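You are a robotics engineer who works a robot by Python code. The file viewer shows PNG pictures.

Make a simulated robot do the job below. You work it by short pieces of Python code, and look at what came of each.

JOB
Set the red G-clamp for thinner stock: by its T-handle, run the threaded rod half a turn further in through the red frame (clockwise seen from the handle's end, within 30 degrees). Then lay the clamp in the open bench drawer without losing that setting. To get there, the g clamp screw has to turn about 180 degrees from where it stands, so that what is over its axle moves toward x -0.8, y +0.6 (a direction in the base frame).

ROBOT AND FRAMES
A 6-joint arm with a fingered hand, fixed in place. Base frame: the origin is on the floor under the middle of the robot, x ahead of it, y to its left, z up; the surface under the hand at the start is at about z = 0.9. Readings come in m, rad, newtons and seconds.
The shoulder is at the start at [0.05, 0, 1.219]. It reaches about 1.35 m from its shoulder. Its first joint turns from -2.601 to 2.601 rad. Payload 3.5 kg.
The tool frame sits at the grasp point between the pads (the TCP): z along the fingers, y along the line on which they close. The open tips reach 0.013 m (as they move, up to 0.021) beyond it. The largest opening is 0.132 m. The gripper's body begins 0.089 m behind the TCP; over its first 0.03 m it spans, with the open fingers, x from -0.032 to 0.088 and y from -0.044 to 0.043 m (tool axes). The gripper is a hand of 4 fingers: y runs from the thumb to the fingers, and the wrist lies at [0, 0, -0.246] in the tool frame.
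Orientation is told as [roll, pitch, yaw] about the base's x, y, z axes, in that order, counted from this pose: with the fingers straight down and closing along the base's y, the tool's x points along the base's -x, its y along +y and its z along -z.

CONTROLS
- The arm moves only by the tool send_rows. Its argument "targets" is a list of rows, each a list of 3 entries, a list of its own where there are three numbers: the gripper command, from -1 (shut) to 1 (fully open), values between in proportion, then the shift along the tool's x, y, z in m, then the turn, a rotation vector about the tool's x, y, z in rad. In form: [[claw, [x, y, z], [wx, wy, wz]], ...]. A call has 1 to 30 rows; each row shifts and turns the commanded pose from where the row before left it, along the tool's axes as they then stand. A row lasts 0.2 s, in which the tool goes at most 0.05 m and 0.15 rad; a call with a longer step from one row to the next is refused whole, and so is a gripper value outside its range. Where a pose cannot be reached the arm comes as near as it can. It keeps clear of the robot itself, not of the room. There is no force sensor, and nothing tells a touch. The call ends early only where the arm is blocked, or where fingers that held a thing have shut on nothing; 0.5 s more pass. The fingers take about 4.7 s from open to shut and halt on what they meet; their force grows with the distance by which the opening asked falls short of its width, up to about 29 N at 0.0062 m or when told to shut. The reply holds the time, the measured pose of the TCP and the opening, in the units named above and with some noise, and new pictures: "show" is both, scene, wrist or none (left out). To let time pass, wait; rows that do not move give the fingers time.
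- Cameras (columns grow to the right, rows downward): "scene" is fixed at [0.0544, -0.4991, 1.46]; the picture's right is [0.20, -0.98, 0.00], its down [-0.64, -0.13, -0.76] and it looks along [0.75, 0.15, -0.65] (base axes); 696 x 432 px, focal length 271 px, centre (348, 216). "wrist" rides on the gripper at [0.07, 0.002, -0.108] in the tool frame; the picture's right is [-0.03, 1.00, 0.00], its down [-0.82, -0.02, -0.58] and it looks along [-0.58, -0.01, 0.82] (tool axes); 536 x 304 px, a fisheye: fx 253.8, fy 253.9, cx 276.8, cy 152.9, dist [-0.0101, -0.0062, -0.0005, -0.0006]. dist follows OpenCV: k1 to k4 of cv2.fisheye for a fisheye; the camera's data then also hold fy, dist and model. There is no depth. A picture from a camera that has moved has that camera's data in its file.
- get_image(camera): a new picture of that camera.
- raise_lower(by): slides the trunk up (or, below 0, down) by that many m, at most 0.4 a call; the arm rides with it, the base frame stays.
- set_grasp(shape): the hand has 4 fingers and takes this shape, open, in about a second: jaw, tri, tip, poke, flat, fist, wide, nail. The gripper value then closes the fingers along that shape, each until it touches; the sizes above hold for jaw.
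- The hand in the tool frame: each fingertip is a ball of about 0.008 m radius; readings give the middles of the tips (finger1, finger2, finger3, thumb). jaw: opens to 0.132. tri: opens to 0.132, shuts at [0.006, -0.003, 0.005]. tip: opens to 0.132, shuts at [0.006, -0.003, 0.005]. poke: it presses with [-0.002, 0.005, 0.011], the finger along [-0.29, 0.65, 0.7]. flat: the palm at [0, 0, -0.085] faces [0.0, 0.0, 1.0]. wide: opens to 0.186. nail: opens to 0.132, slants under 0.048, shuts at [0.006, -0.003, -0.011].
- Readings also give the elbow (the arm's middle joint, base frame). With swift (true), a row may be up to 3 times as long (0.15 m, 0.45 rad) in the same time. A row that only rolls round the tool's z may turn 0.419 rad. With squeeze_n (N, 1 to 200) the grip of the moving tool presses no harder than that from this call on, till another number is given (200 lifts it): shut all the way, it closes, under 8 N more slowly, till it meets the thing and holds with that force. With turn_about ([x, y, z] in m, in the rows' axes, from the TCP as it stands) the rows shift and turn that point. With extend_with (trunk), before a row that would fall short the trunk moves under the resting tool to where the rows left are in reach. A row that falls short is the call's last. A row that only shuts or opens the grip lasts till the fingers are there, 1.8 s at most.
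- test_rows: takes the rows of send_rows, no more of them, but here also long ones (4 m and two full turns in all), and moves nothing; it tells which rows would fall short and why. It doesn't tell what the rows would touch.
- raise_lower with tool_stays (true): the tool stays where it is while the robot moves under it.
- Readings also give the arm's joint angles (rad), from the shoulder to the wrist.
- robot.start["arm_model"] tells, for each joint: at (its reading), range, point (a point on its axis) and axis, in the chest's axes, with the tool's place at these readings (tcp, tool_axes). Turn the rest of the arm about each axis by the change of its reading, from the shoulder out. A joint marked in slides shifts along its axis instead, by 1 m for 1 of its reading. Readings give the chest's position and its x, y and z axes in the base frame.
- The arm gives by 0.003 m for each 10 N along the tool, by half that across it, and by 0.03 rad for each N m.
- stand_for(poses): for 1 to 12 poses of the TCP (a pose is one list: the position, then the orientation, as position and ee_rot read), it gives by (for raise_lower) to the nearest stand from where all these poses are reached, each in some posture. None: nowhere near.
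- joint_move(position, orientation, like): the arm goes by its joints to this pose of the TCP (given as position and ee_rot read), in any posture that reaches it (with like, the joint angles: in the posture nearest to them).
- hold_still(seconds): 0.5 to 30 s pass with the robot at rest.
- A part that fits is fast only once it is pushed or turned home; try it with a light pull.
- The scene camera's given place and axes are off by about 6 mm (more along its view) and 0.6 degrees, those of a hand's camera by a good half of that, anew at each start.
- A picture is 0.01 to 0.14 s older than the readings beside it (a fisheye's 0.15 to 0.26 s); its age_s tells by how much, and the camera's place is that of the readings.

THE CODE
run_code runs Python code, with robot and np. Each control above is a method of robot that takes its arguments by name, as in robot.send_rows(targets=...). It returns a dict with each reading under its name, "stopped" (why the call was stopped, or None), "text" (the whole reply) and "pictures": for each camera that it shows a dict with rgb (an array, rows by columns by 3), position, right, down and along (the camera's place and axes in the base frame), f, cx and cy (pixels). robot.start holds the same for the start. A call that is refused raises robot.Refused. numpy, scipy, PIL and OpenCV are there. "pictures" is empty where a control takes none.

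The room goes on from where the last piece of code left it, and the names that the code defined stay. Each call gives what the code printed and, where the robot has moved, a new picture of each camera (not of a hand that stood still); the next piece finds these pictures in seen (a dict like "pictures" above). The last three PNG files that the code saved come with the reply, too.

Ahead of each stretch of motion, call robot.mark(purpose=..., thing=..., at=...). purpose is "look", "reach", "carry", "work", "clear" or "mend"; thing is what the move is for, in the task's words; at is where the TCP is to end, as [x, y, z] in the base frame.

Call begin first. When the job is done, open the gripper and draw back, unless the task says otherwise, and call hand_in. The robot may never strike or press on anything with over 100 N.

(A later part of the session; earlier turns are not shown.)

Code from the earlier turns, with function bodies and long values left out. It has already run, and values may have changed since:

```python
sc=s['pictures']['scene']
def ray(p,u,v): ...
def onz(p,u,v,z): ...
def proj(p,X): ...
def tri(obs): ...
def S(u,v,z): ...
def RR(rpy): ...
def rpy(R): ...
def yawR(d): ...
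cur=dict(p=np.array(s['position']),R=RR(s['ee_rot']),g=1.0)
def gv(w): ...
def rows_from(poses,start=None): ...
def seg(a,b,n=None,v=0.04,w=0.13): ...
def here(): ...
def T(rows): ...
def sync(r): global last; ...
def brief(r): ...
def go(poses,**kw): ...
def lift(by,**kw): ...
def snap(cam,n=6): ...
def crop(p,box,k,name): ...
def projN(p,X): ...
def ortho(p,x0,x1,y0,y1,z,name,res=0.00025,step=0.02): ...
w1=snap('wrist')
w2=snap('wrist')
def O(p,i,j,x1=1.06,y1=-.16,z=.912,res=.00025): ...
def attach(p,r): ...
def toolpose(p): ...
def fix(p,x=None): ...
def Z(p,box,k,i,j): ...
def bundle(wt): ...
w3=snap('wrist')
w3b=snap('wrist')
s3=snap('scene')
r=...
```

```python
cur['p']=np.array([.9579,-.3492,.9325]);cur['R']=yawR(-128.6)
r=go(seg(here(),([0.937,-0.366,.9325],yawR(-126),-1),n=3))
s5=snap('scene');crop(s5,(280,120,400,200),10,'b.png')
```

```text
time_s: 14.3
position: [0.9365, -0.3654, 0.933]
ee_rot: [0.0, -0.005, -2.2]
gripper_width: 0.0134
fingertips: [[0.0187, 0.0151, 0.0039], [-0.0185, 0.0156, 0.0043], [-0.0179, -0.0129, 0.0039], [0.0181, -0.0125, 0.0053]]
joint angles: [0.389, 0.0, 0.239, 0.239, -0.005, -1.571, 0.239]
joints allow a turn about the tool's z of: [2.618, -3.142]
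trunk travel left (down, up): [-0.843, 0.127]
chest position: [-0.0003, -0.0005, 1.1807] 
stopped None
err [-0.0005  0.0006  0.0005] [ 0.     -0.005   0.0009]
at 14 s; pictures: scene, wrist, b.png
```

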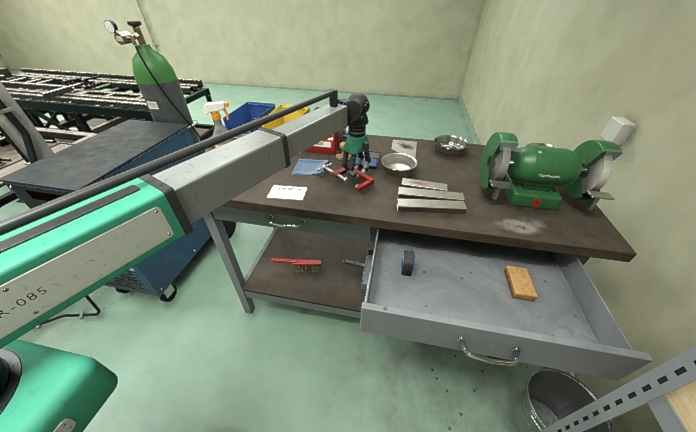

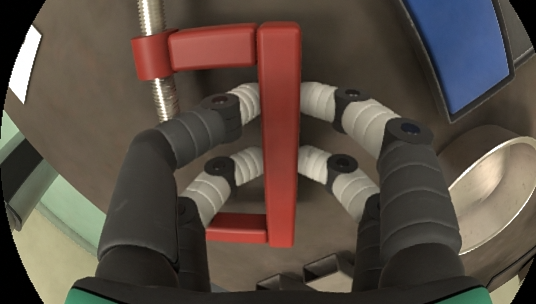

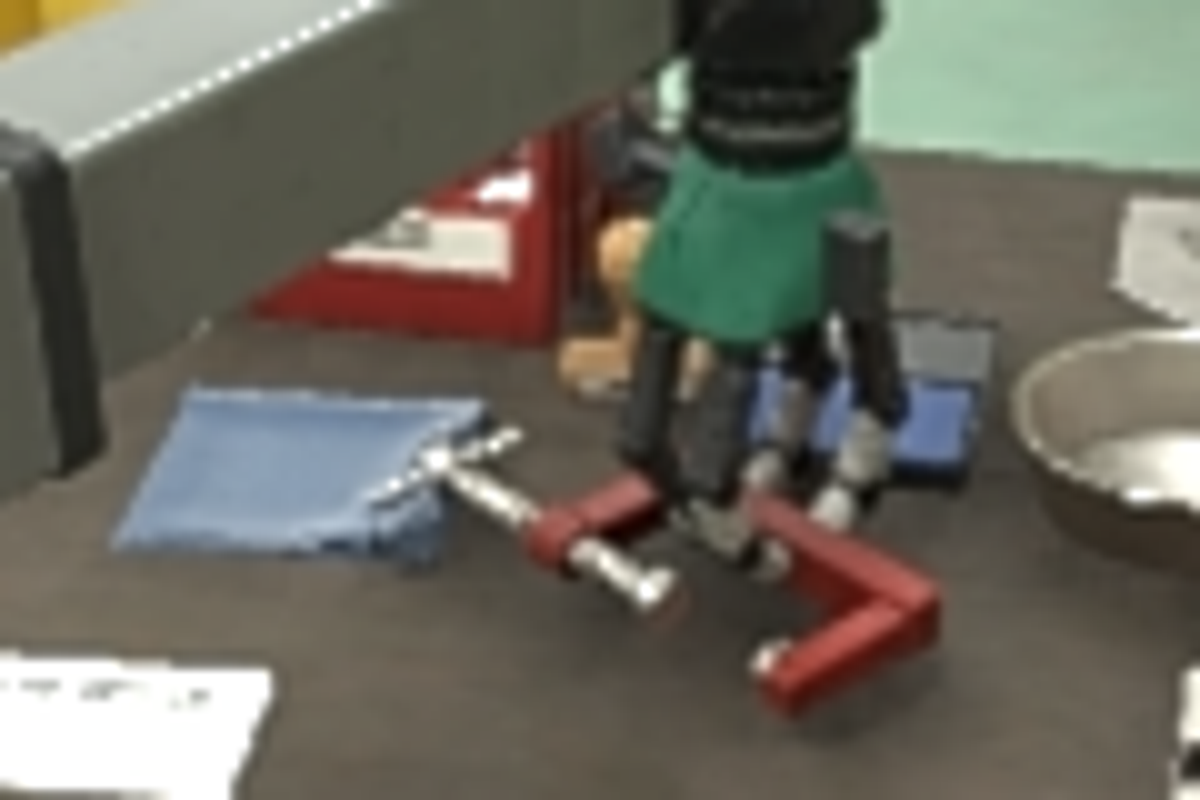

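```python
def C10(p,i,j,z): return onz(*Z(p,(280,120),10,i,j),z)
a0=np.array([C10(s5,*q,.902) for q in[(115,540),(130,370),(435,370),(440,525)]])
a1=np.array([C10(s5,*q,.902) for q in[(112,548),(192,386),(485,400),(435,568)]])
print(a0,a1,a1.mean(0)-a0.mean(0))
print('hub',C10(s5,437,460,.927))
ortho(w1,.86,1.16,-.40,-.10,.902,'a.png',res=.0003)
ortho(w2,.80,1.16,-.62,-.26,.94,'b.png',res=.0004)
print('bowl rim',tri([Z(sc,(280,135),9,915,235),Z(w2,(0,0),3,1300,360)]))
crop(s5,(285,150,345,185),20,'c.png')
```

```text
[[ 0.8998 -0.101   0.902 ]
 [ 1.0308 -0.0585  0.902 ]
 [ 1.0568 -0.1861  0.902 ]
 [ 0.9357 -0.2217  0.902 ]] [[ 0.894  -0.102   0.902 ]
 [ 1.0227 -0.0892  0.902 ]
 [ 1.0358 -0.2136  0.902 ]
 [ 0.9051 -0.2282  0.902 ]] [-0.0164 -0.0164  0.    ]
hub [ 0.9422 -0.2202  0.927 ]
bowl rim (array([ 1.0412, -0.4421,  0.9279]), [array([ 1.9, -2. ]), array([-9.7, -6.6])])
at 14 s; pictures: a.png, b.png, c.png
```

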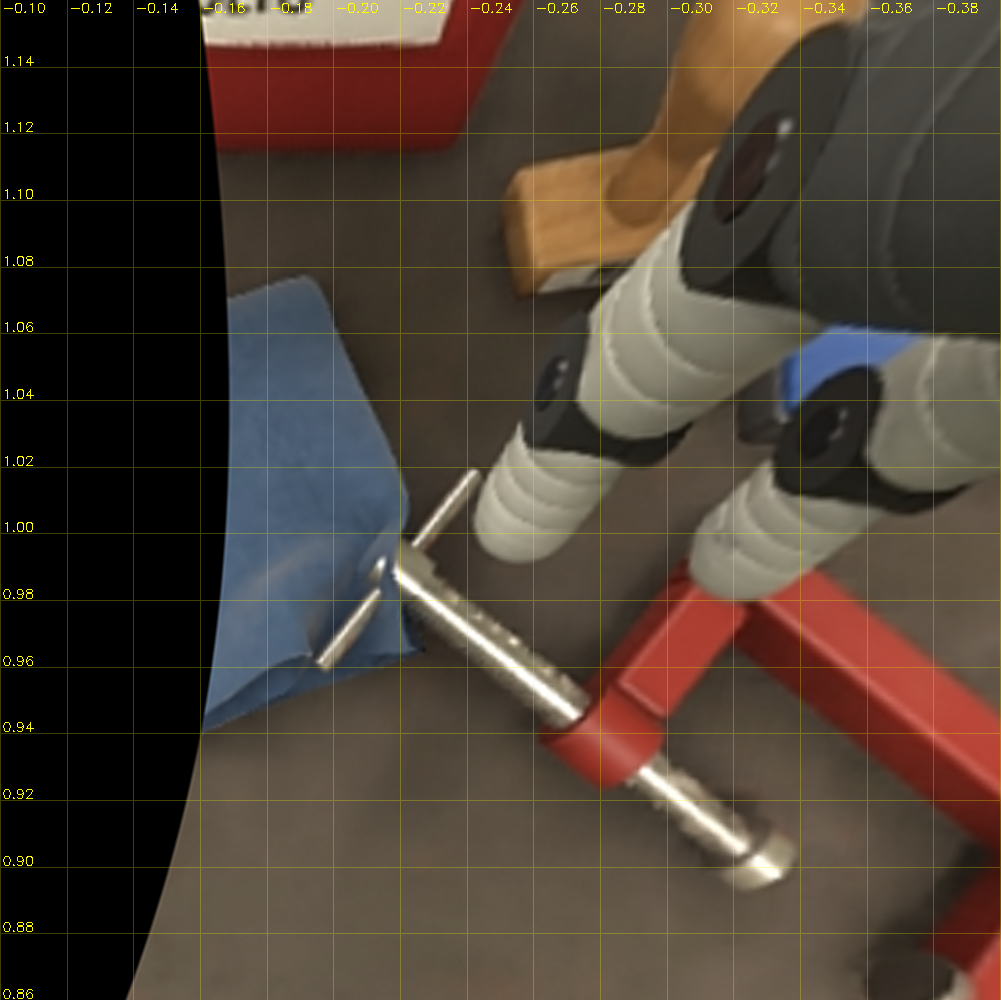

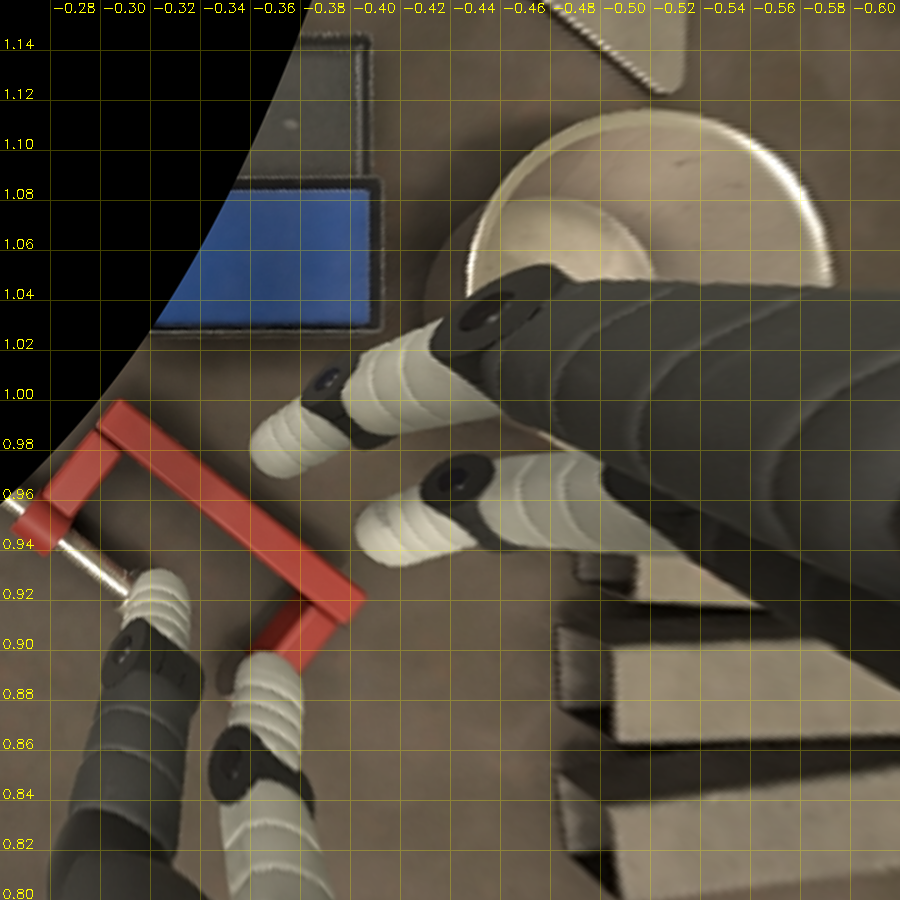

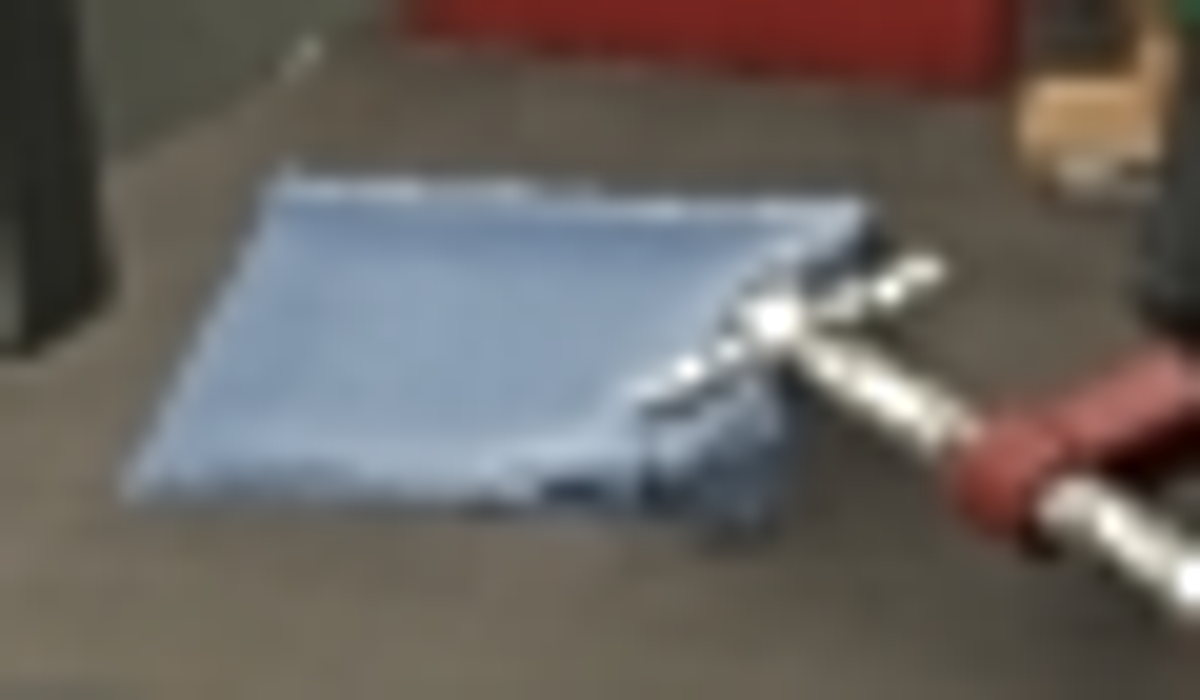

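```python
def tcp_for_hub(h,yaw):
    t=np.radians(yaw+180);a=np.array([np.cos(t),np.sin(t)]);n=np.array([a[1],-a[0]])
    return np.array(h)-.1225*a+.0597*n
q=tcp_for_hub([.997,-.261],-136);print(q)
cur['p']=np.array([0.937,-0.366,.9325]);cur['R']=yawR(-126)
robot.mark(purpose='mend',thing='T-handle, out of the rag caught on it',at=[q[0],q[1],.9325])
r=go(seg(here(),([q[0],q[1],.9325],yawR(-136),-1),n=2))
r=robot.hold_still(seconds=.5)
s6=snap('scene');crop(s6,(280,120,400,200),10,'b.png');crop(s6,(285,150,345,185),20,'c.png')
```

```text
[ 0.9504 -0.389 ]
time_s: 15.3
position: [0.9493, -0.3896, 0.934]
ee_rot: [-0.004, -0.011, -2.379]
gripper_width: 0.0134
fingertips: [[0.0187, 0.0151, 0.0039], [-0.0185, 0.0156, 0.0043], [-0.0179, -0.0129, 0.0039], [0.0181, -0.0125, 0.0053]]
joint angles: [0.405, 0.0, 0.25, 0.25, -0.009, -1.576, 0.401]
joints allow a turn about the tool's z of: [2.618, -3.316]
trunk travel left (down, up): [-0.843, 0.127]
chest position: [-0.0002, -0.0006, 1.1804] 
stopped None
err [-0.0011 -0.0006  0.0015] [ 0.004  -0.011   0.0054]
at 16 s; pictures: scene, wrist, b.png, c.png
```

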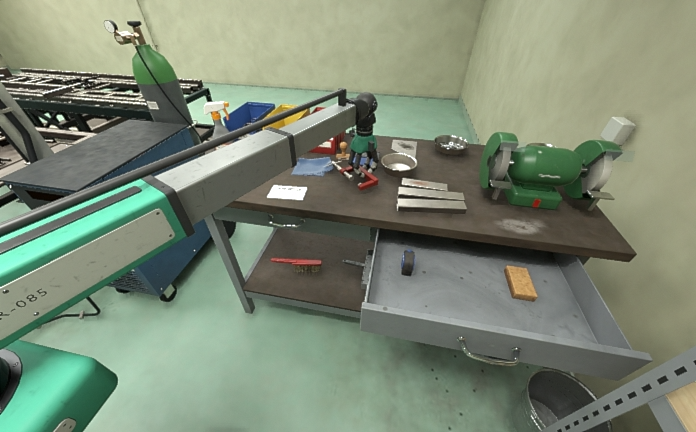

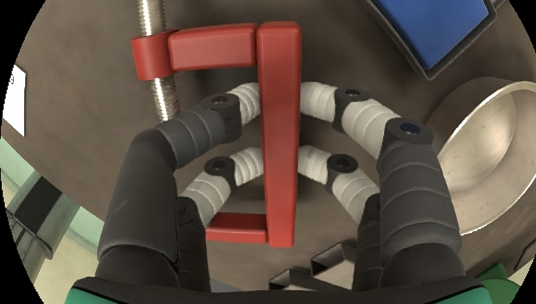

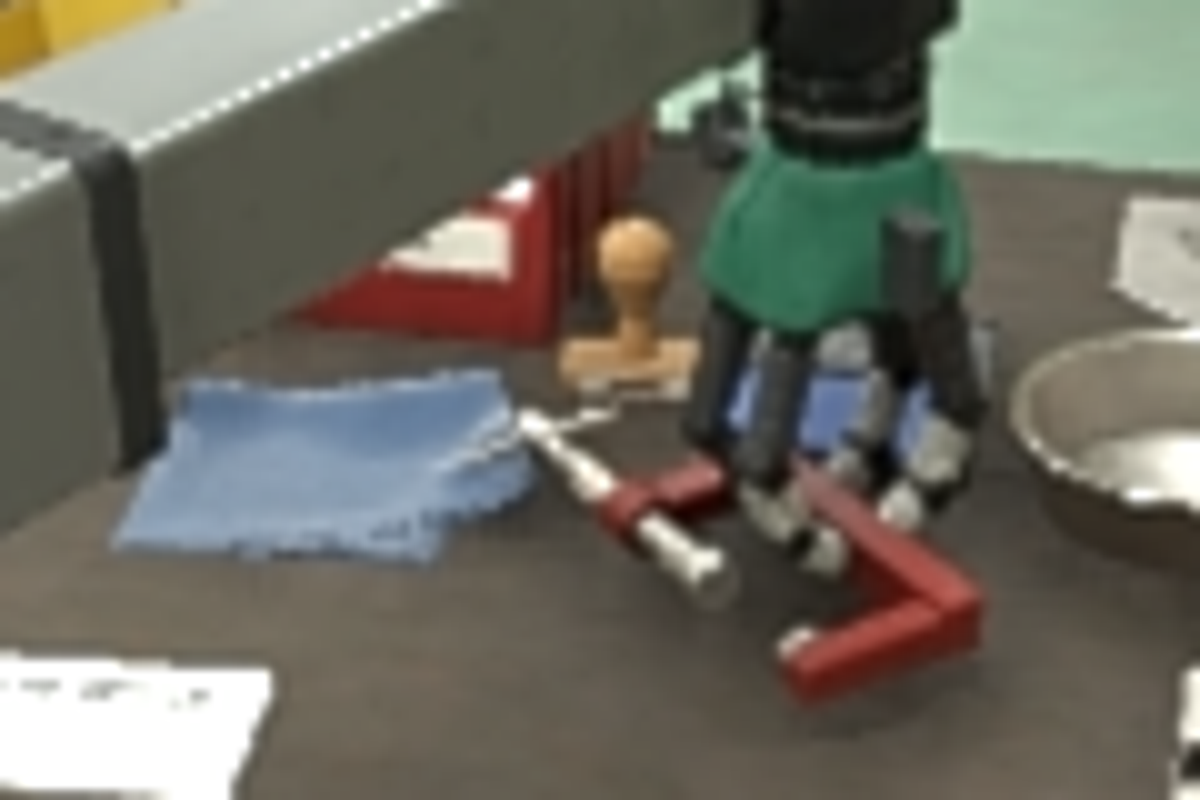

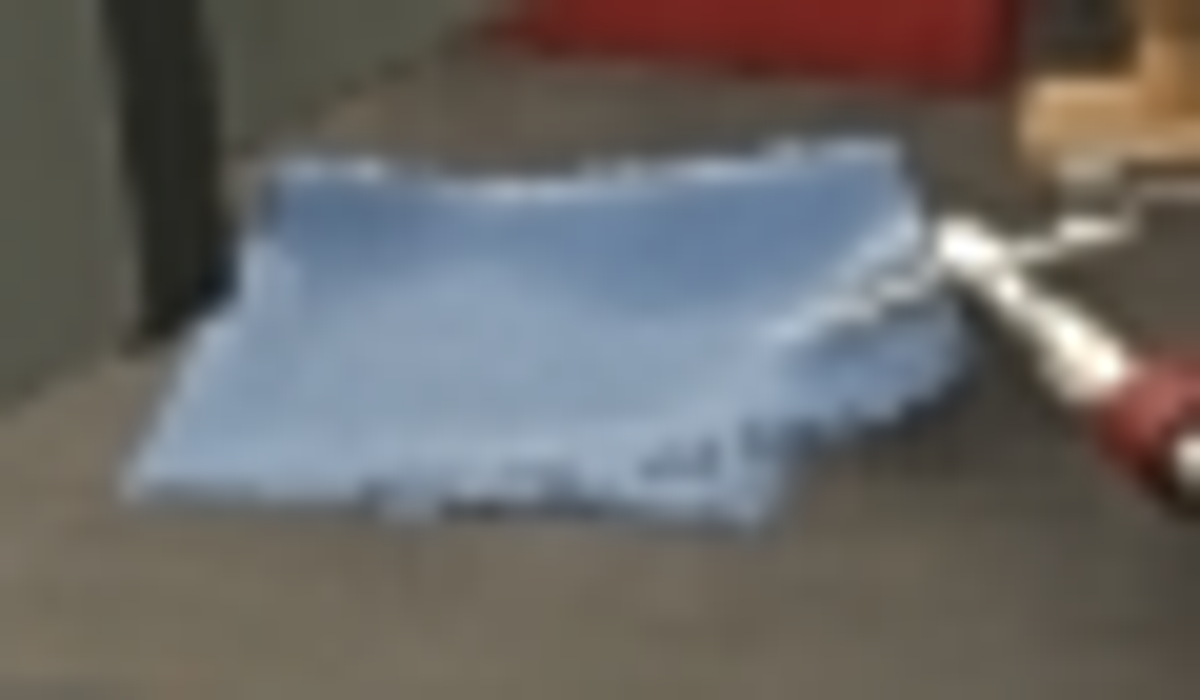

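```python
robot.mark(purpose='mend',thing='rag caught on the T-handle',at=[0.975,-0.21,.92])
r=lift(-0.0155)
r=robot.send_rows(targets=[[gv(.036),[0,0,0],[0,0,0]]]);sync(r);cur['g']=gv(.036);brief(r)
grip2=(cur['p'].copy(),cur['R'].copy())
r=lift(0.05)
cur['R']=yawR(-136)
r=go(seg(here(),([0.975,-0.215,cur['p'][2]],yawR(-80),gv(.06)),n=8))
r=robot.hold_still(seconds=.5);sync(r)
w7=snap('wrist');crop(w7,(0,0,536,304),3,'a.png')
ortho(w7,.88,1.10,-.34,-.12,.912,'b.png')
s7=snap('scene');crop(s7,(280,120,400,200),10,'c.png')
```

```text
time_s: 16.8
position: [0.9498, -0.3881, 0.9178]
ee_rot: [-0.003, -0.009, -2.378]
gripper_width: 0.0134
fingertips: [[0.0187, 0.0151, 0.0039], [-0.0185, 0.0156, 0.0043], [-0.0179, -0.0129, 0.0039], [0.0191, -0.0119, 0.0038]]
joint angles: [0.407, 0.0, 0.25, 0.25, -0.005, -1.576, 0.4]
trunk travel left (down, up): [-0.828, 0.142]
chest position: [0.0003, -0.0002, 1.1646] 
stopped None
time_s: 18.8
position: [0.95, -0.3897, 0.9174]
ee_rot: [0.0, -0.001, -2.377]
gripper_width: 0.0371
fingertips: [[0.0176, 0.0258, 0.0046], [-0.0184, 0.0258, 0.0051], [-0.0177, -0.0267, 0.0049], [0.0183, -0.0256, 0.0044]]
joint angles: [0.408, 0.0, 0.25, 0.25, -0.002, -1.571, 0.398]
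joints allow a turn about the tool's z of: [2.618, -3.316]
trunk travel left (down, up): [-0.828, 0.142]
chest position: [0.0002, 0.0003, 1.1633] 
stopped None
time_s: 20.0
position: [0.9491, -0.3891, 0.9672]
ee_rot: [0.0, -0.001, -2.377]
gripper_width: 0.0371
fingertips: [[0.0176, 0.0258, 0.0046], [-0.0184, 0.0258, 0.0051], [-0.0177, -0.0267, 0.0049], [0.0183, -0.0256, 0.0044]]
joint angles: [0.408, 0.0, 0.25, 0.25, -0.002, -1.571, 0.398]
trunk travel left (down, up): [-0.878, 0.092]
chest position: [-0.0, -0.0004, 1.2126] 
stopped None
time_s: 22.0
position: [0.9734, -0.2166, 0.9665]
ee_rot: [-0.002, -0.004, -1.398]
gripper_width: 0.0597
fingertips: [[0.0177, 0.0375, 0.0051], [-0.0181, 0.037, 0.0046], [-0.0181, -0.0368, 0.0051], [0.0189, -0.038, 0.0055]]
joint angles: [0.229, 0.0, 0.234, 0.234, -0.003, -1.571, -0.401]
joints allow a turn about the tool's z of: [3.316, -2.618]
trunk travel left (down, up): [-0.878, 0.092]
chest position: [-0.0, -0.0004, 1.2125] 
stopped None
err [-0.0016 -0.0016 -0.0007] [ 0.002  -0.004   0.0017]
at 23 s; pictures: scene, wrist, a.png, b.png, c.png
```

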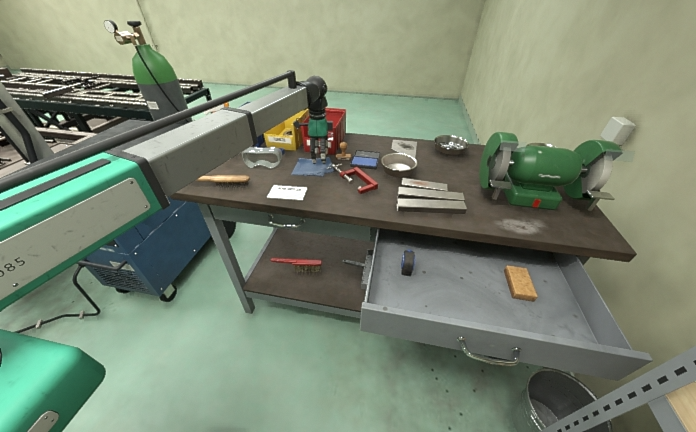

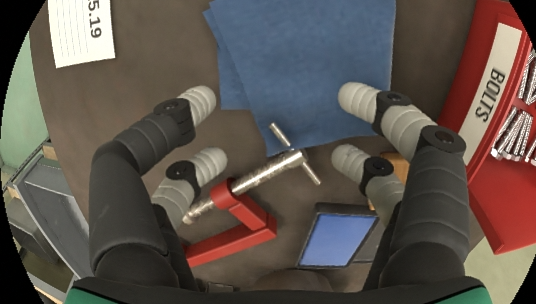

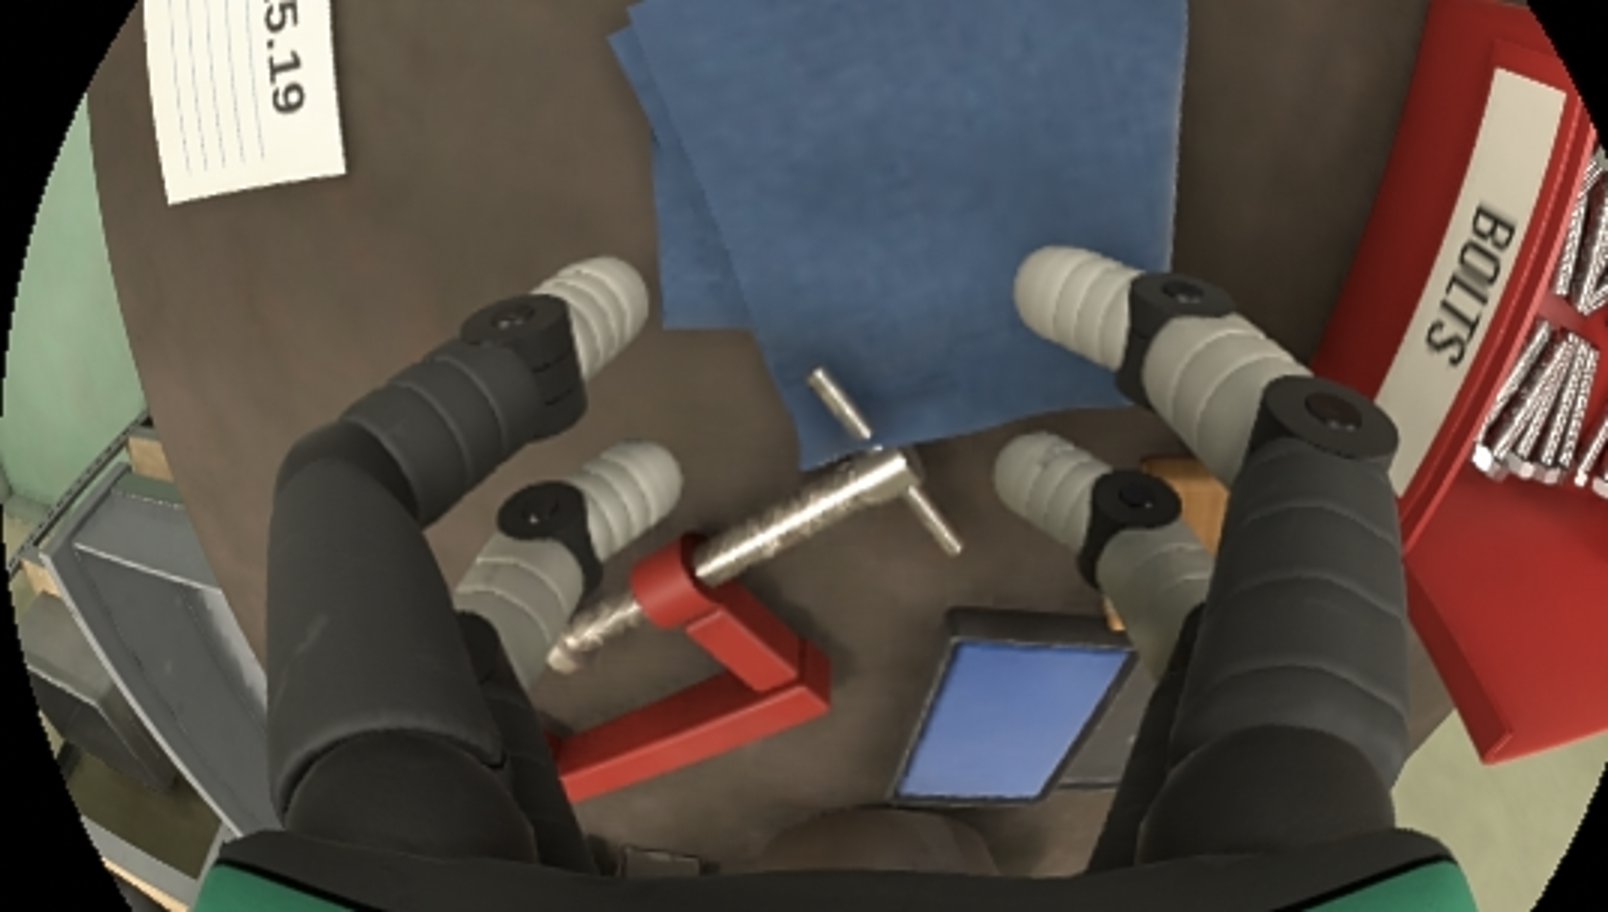

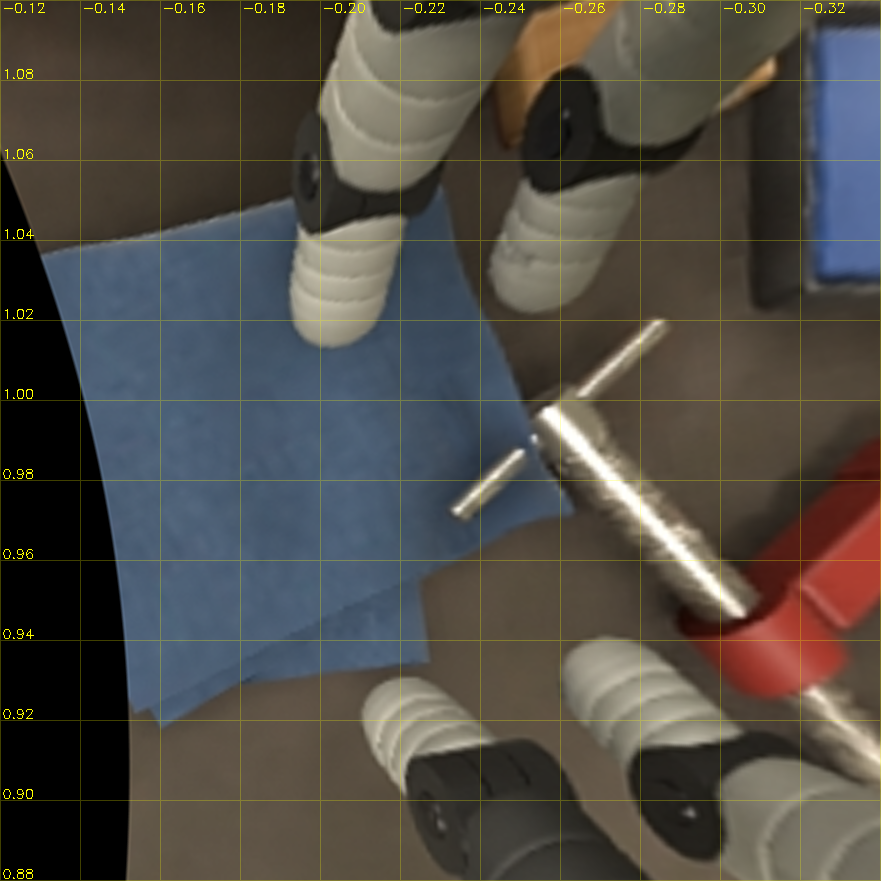

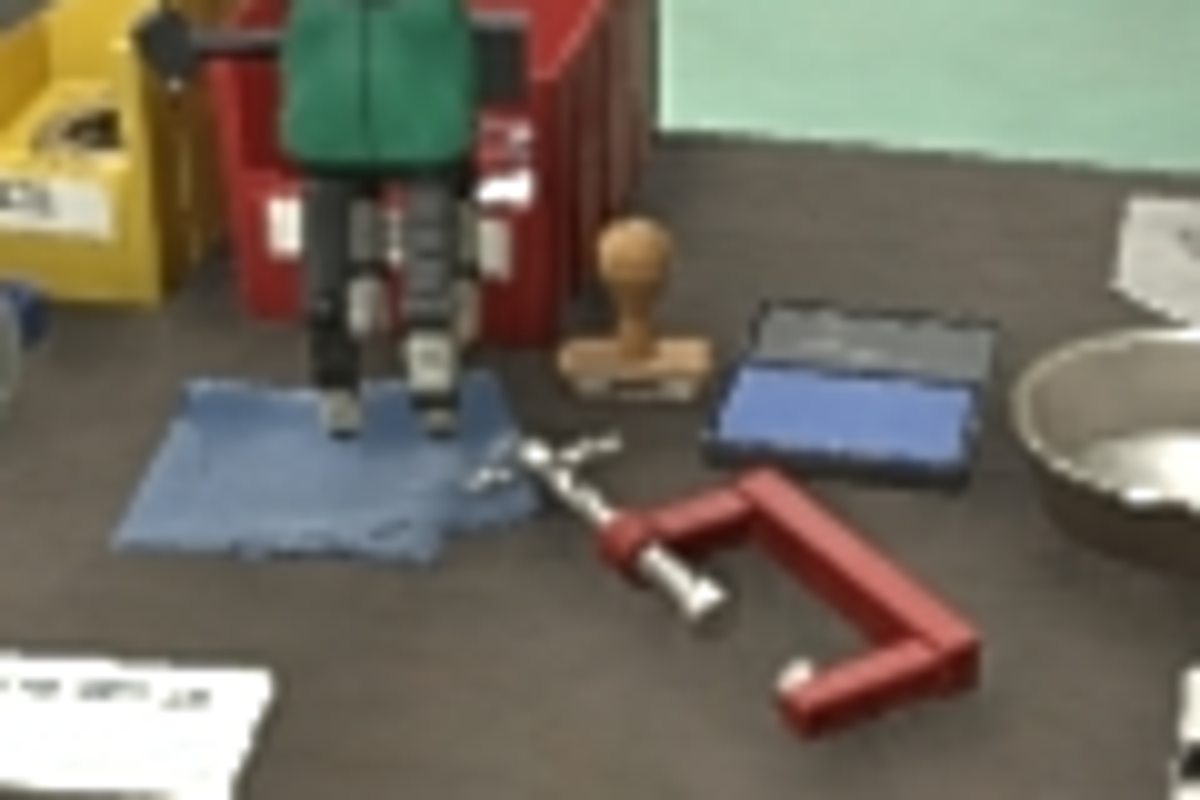

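```python
cur['R']=yawR(-80)
r=go(seg(here(),([0.981,-0.198,cur['p'][2]],yawR(-76),gv(.024)),n=6))
r=lift(0.917-0.9668)
r=robot.hold_still(seconds=.5);sync(r);brief(r)
w8=snap('wrist');crop(w8,(0,0,536,304),3,'a.png')
```

```text
time_s: 24.2
position: [0.9839, -0.1954, 0.9681]
ee_rot: [-0.002, -0.005, -1.332]
gripper_width: 0.0214
fingertips: [[0.0187, 0.012, 0.0027], [-0.018, 0.0135, 0.0029], [-0.0184, -0.0119, 0.0024], [0.019, -0.0163, 0.004]]
joint angles: [0.206, 0.0, 0.237, 0.237, -0.003, -1.571, -0.445]
joints allow a turn about the tool's z of: [3.316, -2.443]
trunk travel left (down, up): [-0.878, 0.092]
chest position: [-0.0, -0.0004, 1.2125] 
stopped None
err [0.0029 0.0026 0.0016] [ 0.002  -0.005   0.0056]
time_s: 25.2
position: [0.9829, -0.1949, 0.9167]
ee_rot: [0.0, -0.005, -1.332]
gripper_width: 0.0243
fingertips: [[0.0181, 0.0203, 0.0051], [-0.0179, 0.0201, 0.0049], [-0.018, -0.0181, 0.0044], [0.0196, -0.0202, 0.0042]]
joint angles: [0.206, 0.0, 0.237, 0.237, -0.003, -1.571, -0.445]
trunk travel left (down, up): [-0.828, 0.142]
chest position: [-0.0009, 0.001, 1.1629] 
stopped None
time_s: 25.7
position: [0.9832, -0.195, 0.9167]
ee_rot: [-0.002, -0.005, -1.332]
gripper_width: 0.0243
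fingertips: [[0.0181, 0.0203, 0.0051], [-0.0179, 0.0201, 0.0049], [-0.0173, -0.0205, 0.005], [0.0196, -0.0202, 0.0042]]
joint angles: [0.206, 0.0, 0.237, 0.237, -0.003, -1.571, -0.445]
trunk travel left (down, up): [-0.828, 0.142]
chest position: [-0.0004, 0.0009, 1.1634] 
stopped None
at 26 s; pictures: scene, wrist, a.png
```

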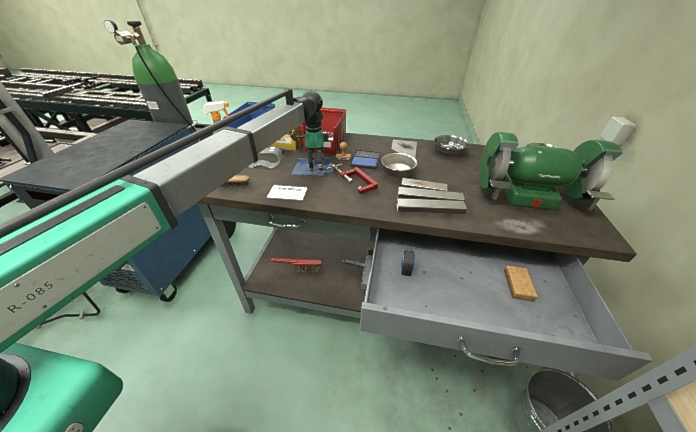

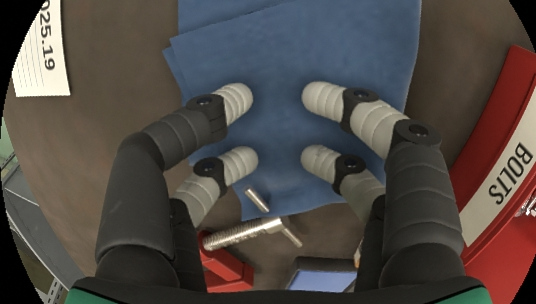

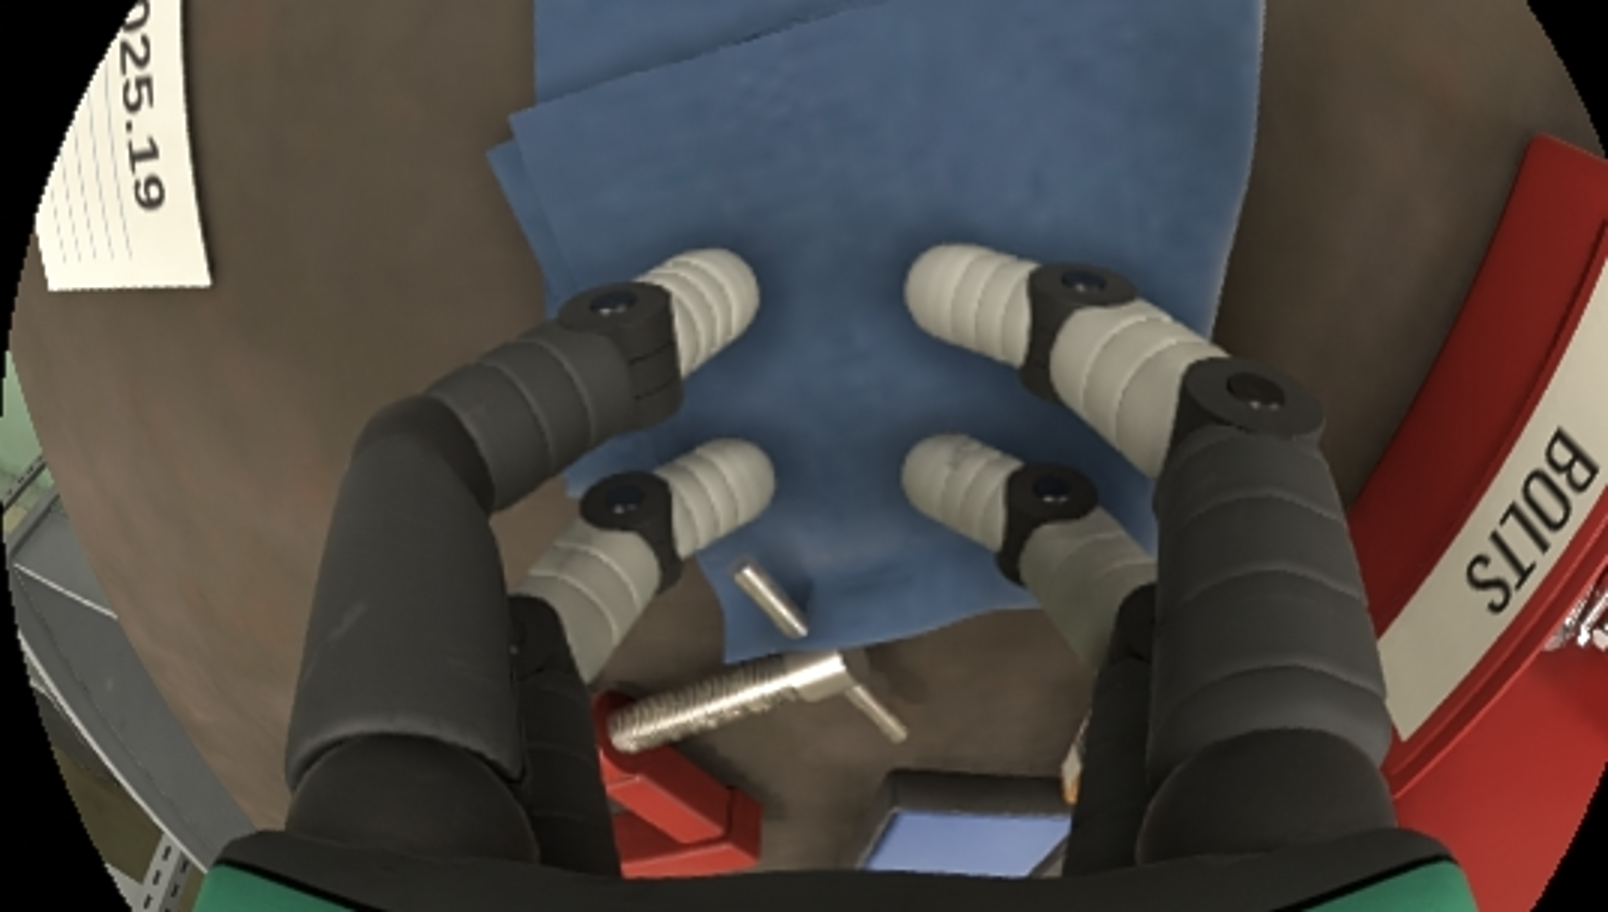

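```python
r=lift(-0.003)
cur['p']=np.array([.983,-.195,.9137]);cur['R']=yawR(-76.3)
r=go(seg(here(),(cur['p']+[-.026,.036,0],cur['R'],cur['g']),n=6))
w8=snap('wrist');crop(w8,(0,0,536,304),3,'a.png')
s8=snap('scene');crop(s8,(270,120,390,200),10,'c.png')
```

```text
time_s: 26.2
position: [0.9823, -0.1971, 0.9165]
ee_rot: [0.004, -0.006, -1.331]
gripper_width: 0.0245
fingertips: [[0.0181, 0.0203, 0.0051], [-0.0179, 0.0201, 0.0049], [-0.0178, -0.0191, 0.005], [0.0188, -0.0192, 0.0049]]
joint angles: [0.206, 0.0, 0.237, 0.237, -0.003, -1.569, -0.445]
trunk travel left (down, up): [-0.825, 0.145]
chest position: [-0.0018, 0.0004, 1.1604] 
stopped None
time_s: 27.9
position: [0.9591, -0.1639, 0.9164]
ee_rot: [0.002, -0.008, -1.334]
gripper_width: 0.0226
fingertips: [[0.0179, 0.0186, 0.0054], [-0.0178, 0.0181, 0.0041], [-0.0177, -0.0191, 0.0051], [0.0173, -0.0189, 0.0054]]
joint angles: [0.176, 0.0, 0.222, 0.222, -0.005, -1.567, -0.415]
joints allow a turn about the tool's z of: [3.316, -2.443]
trunk travel left (down, up): [-0.825, 0.145]
chest position: [-0.002, -0.0001, 1.1603] 
stopped None
err [ 0.0021 -0.0049  0.0027] [-0.002  -0.008   0.0023]
at 28 s; pictures: scene, wrist, a.png, c.png
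```

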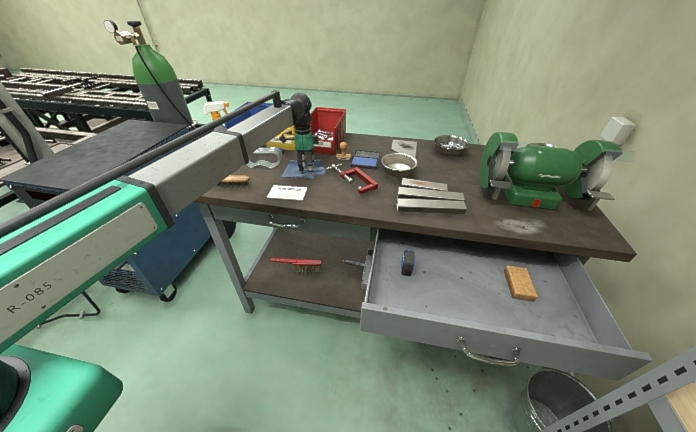

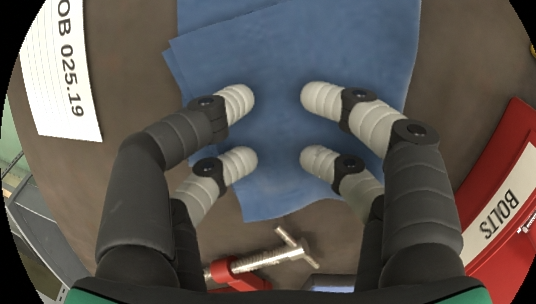

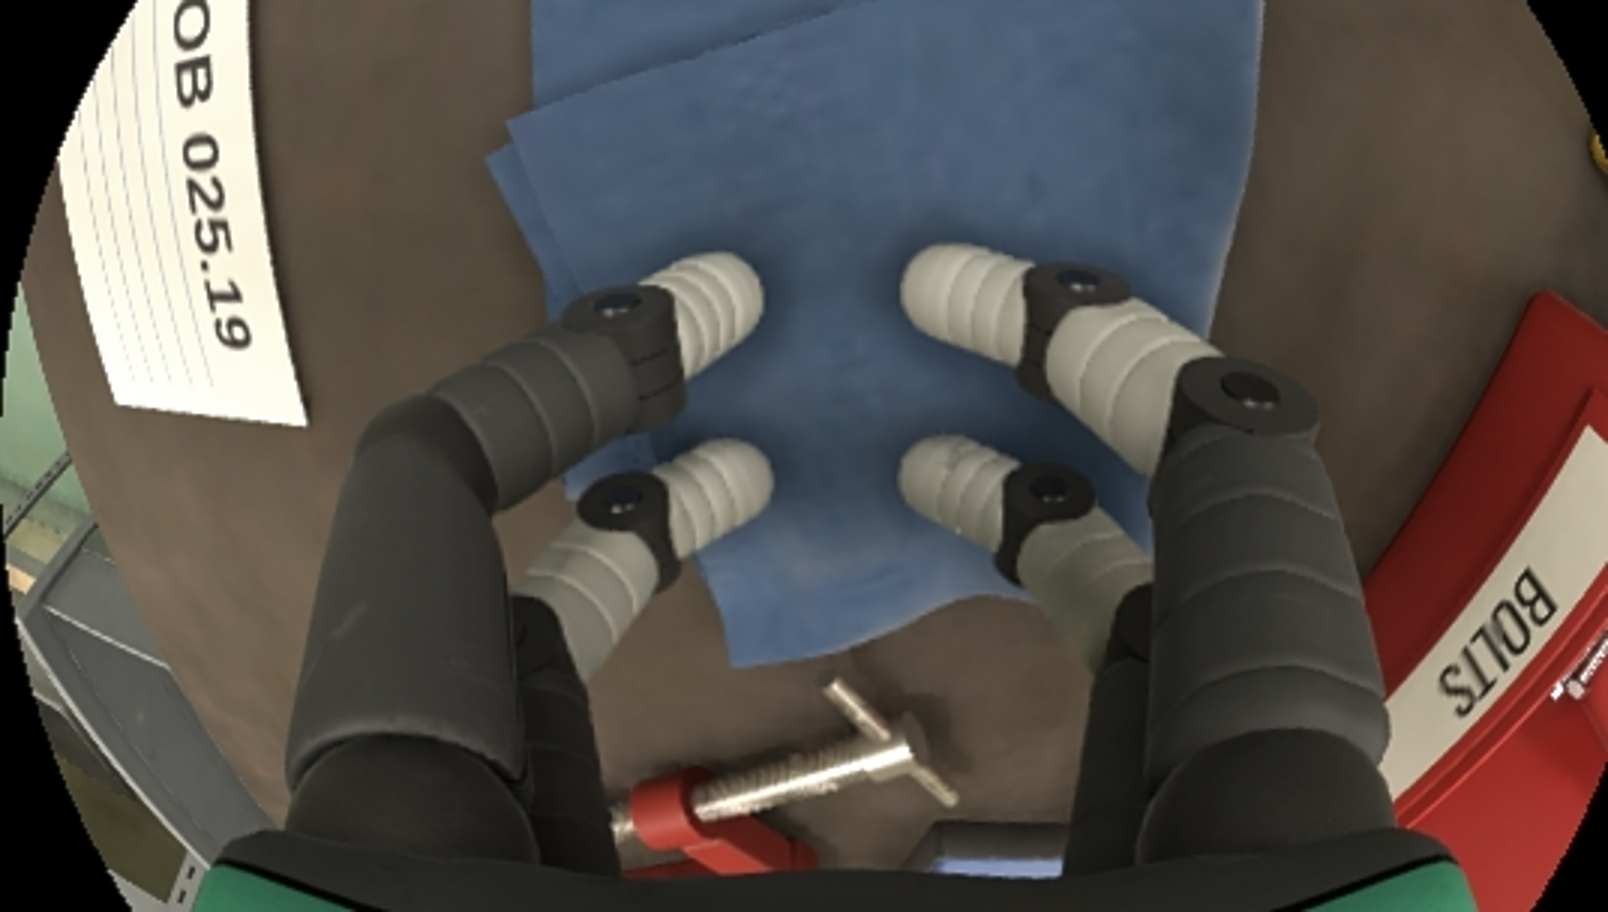

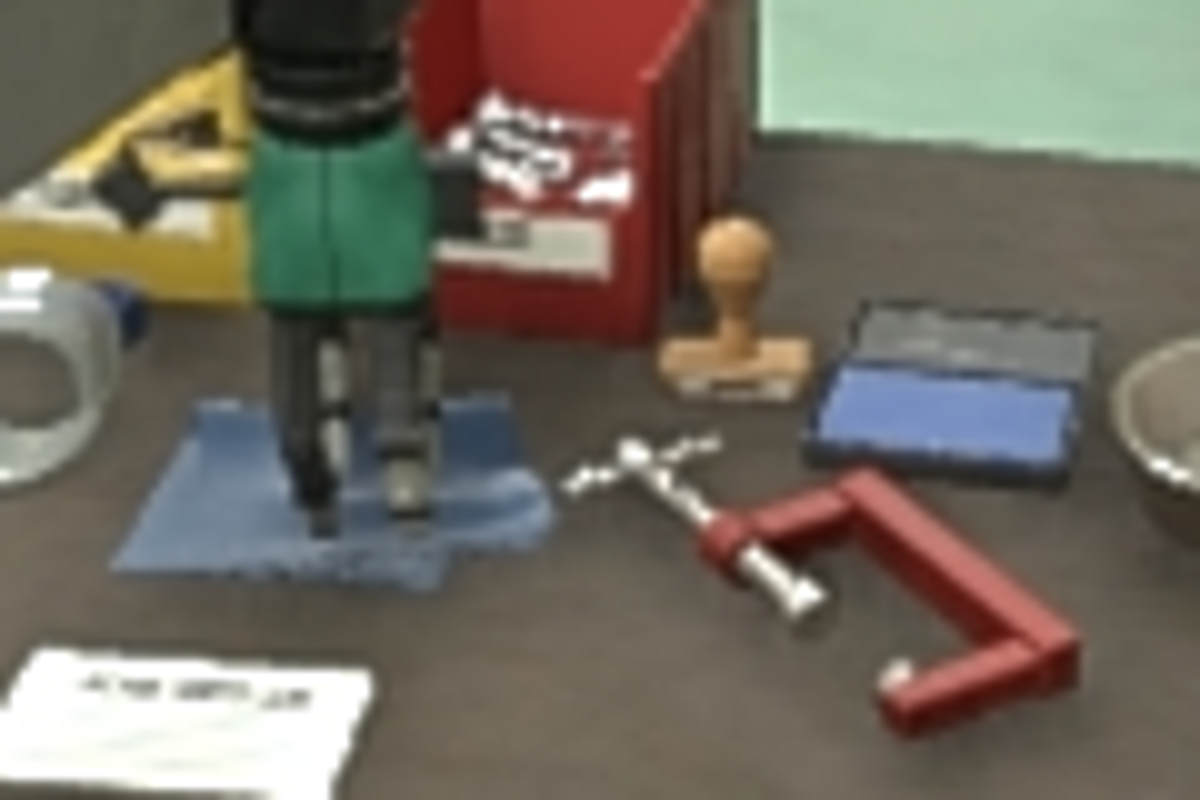

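```python
r=robot.send_rows(targets=rows_from(seg((np.array([.957,-.159,.9137]),yawR(-76.3),cur['g']),([.988,-.155,.9137],yawR(-76.3),cur['g']),n=4),dict(p=np.array([.957,-.159,.9137]),R=yawR(-76.3))));sync(r);brief(r)
r=lift(0.04)
w9=snap('wrist');crop(w9,(0,0,536,304),3,'b.png')
robot.mark(purpose='reach',thing='red G-clamp frame',at=[0.95,-0.389,0.917])
cur['R']=yawR(np.degrees(r['ee_rot'][2]))
r=go(seg(here(),([0.950,-0.389,cur['p'][2]],yawR(-136.2),gv(.036)),n=9))
w9=snap('wrist');crop(w9,(0,0,536,304),3,'a.png')
s9=snap('scene');crop(s9,(280,120,400,200),10,'c.png')
```

```text
time_s: 29.2
position: [0.9864, -0.1565, 0.9146]
ee_rot: [-0.009, -0.005, -1.331]
gripper_width: 0.0213
fingertips: [[0.0182, 0.0095, 0.0011], [-0.0182, 0.009, 0.0021], [-0.0179, -0.0126, 0.0022], [0.0187, -0.0138, 0.0029]]
joint angles: [0.164, 0.0, 0.236, 0.236, -0.007, -1.578, -0.401]
joints allow a turn about the tool's z of: [3.316, -2.443]
trunk travel left (down, up): [-0.825, 0.145]
chest position: [0.0003, 0.0004, 1.1609] 
stopped None
time_s: 30.3
position: [0.9876, -0.1567, 0.9543]
ee_rot: [-0.001, -0.003, -1.334]
gripper_width: 0.0229
fingertips: [[0.0177, 0.0197, 0.0048], [-0.018, 0.0185, 0.0047], [-0.0177, -0.0197, 0.0056], [0.0178, -0.0189, 0.0053]]
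joint angles: [0.164, 0.0, 0.236, 0.236, -0.003, -1.571, -0.403]
trunk travel left (down, up): [-0.865, 0.105]
chest position: [-0.0002, 0.0007, 1.2009] 
stopped None
time_s: 32.7
position: [0.9508, -0.3885, 0.954]
ee_rot: [-0.006, -0.004, -2.37]
gripper_width: 0.0342
fingertips: [[0.0181, 0.0258, 0.0057], [-0.0175, 0.0258, 0.0065], [-0.0176, -0.0257, 0.0062], [0.0183, -0.0261, 0.0044]]
joint angles: [0.407, 0.0, 0.251, 0.251, 0.0, -1.578, 0.391]
joints allow a turn about the tool's z of: [0.0, 0.0]
trunk travel left (down, up): [-0.865, 0.105]
chest position: [-0.0004, 0.0005, 1.2009] 
stopped None
err [ 0.0008  0.0005 -0.0003] [ 0.006  -0.004  -0.0071]
at 33 s; pictures: scene, wrist, b.png, a.png, c.png
```

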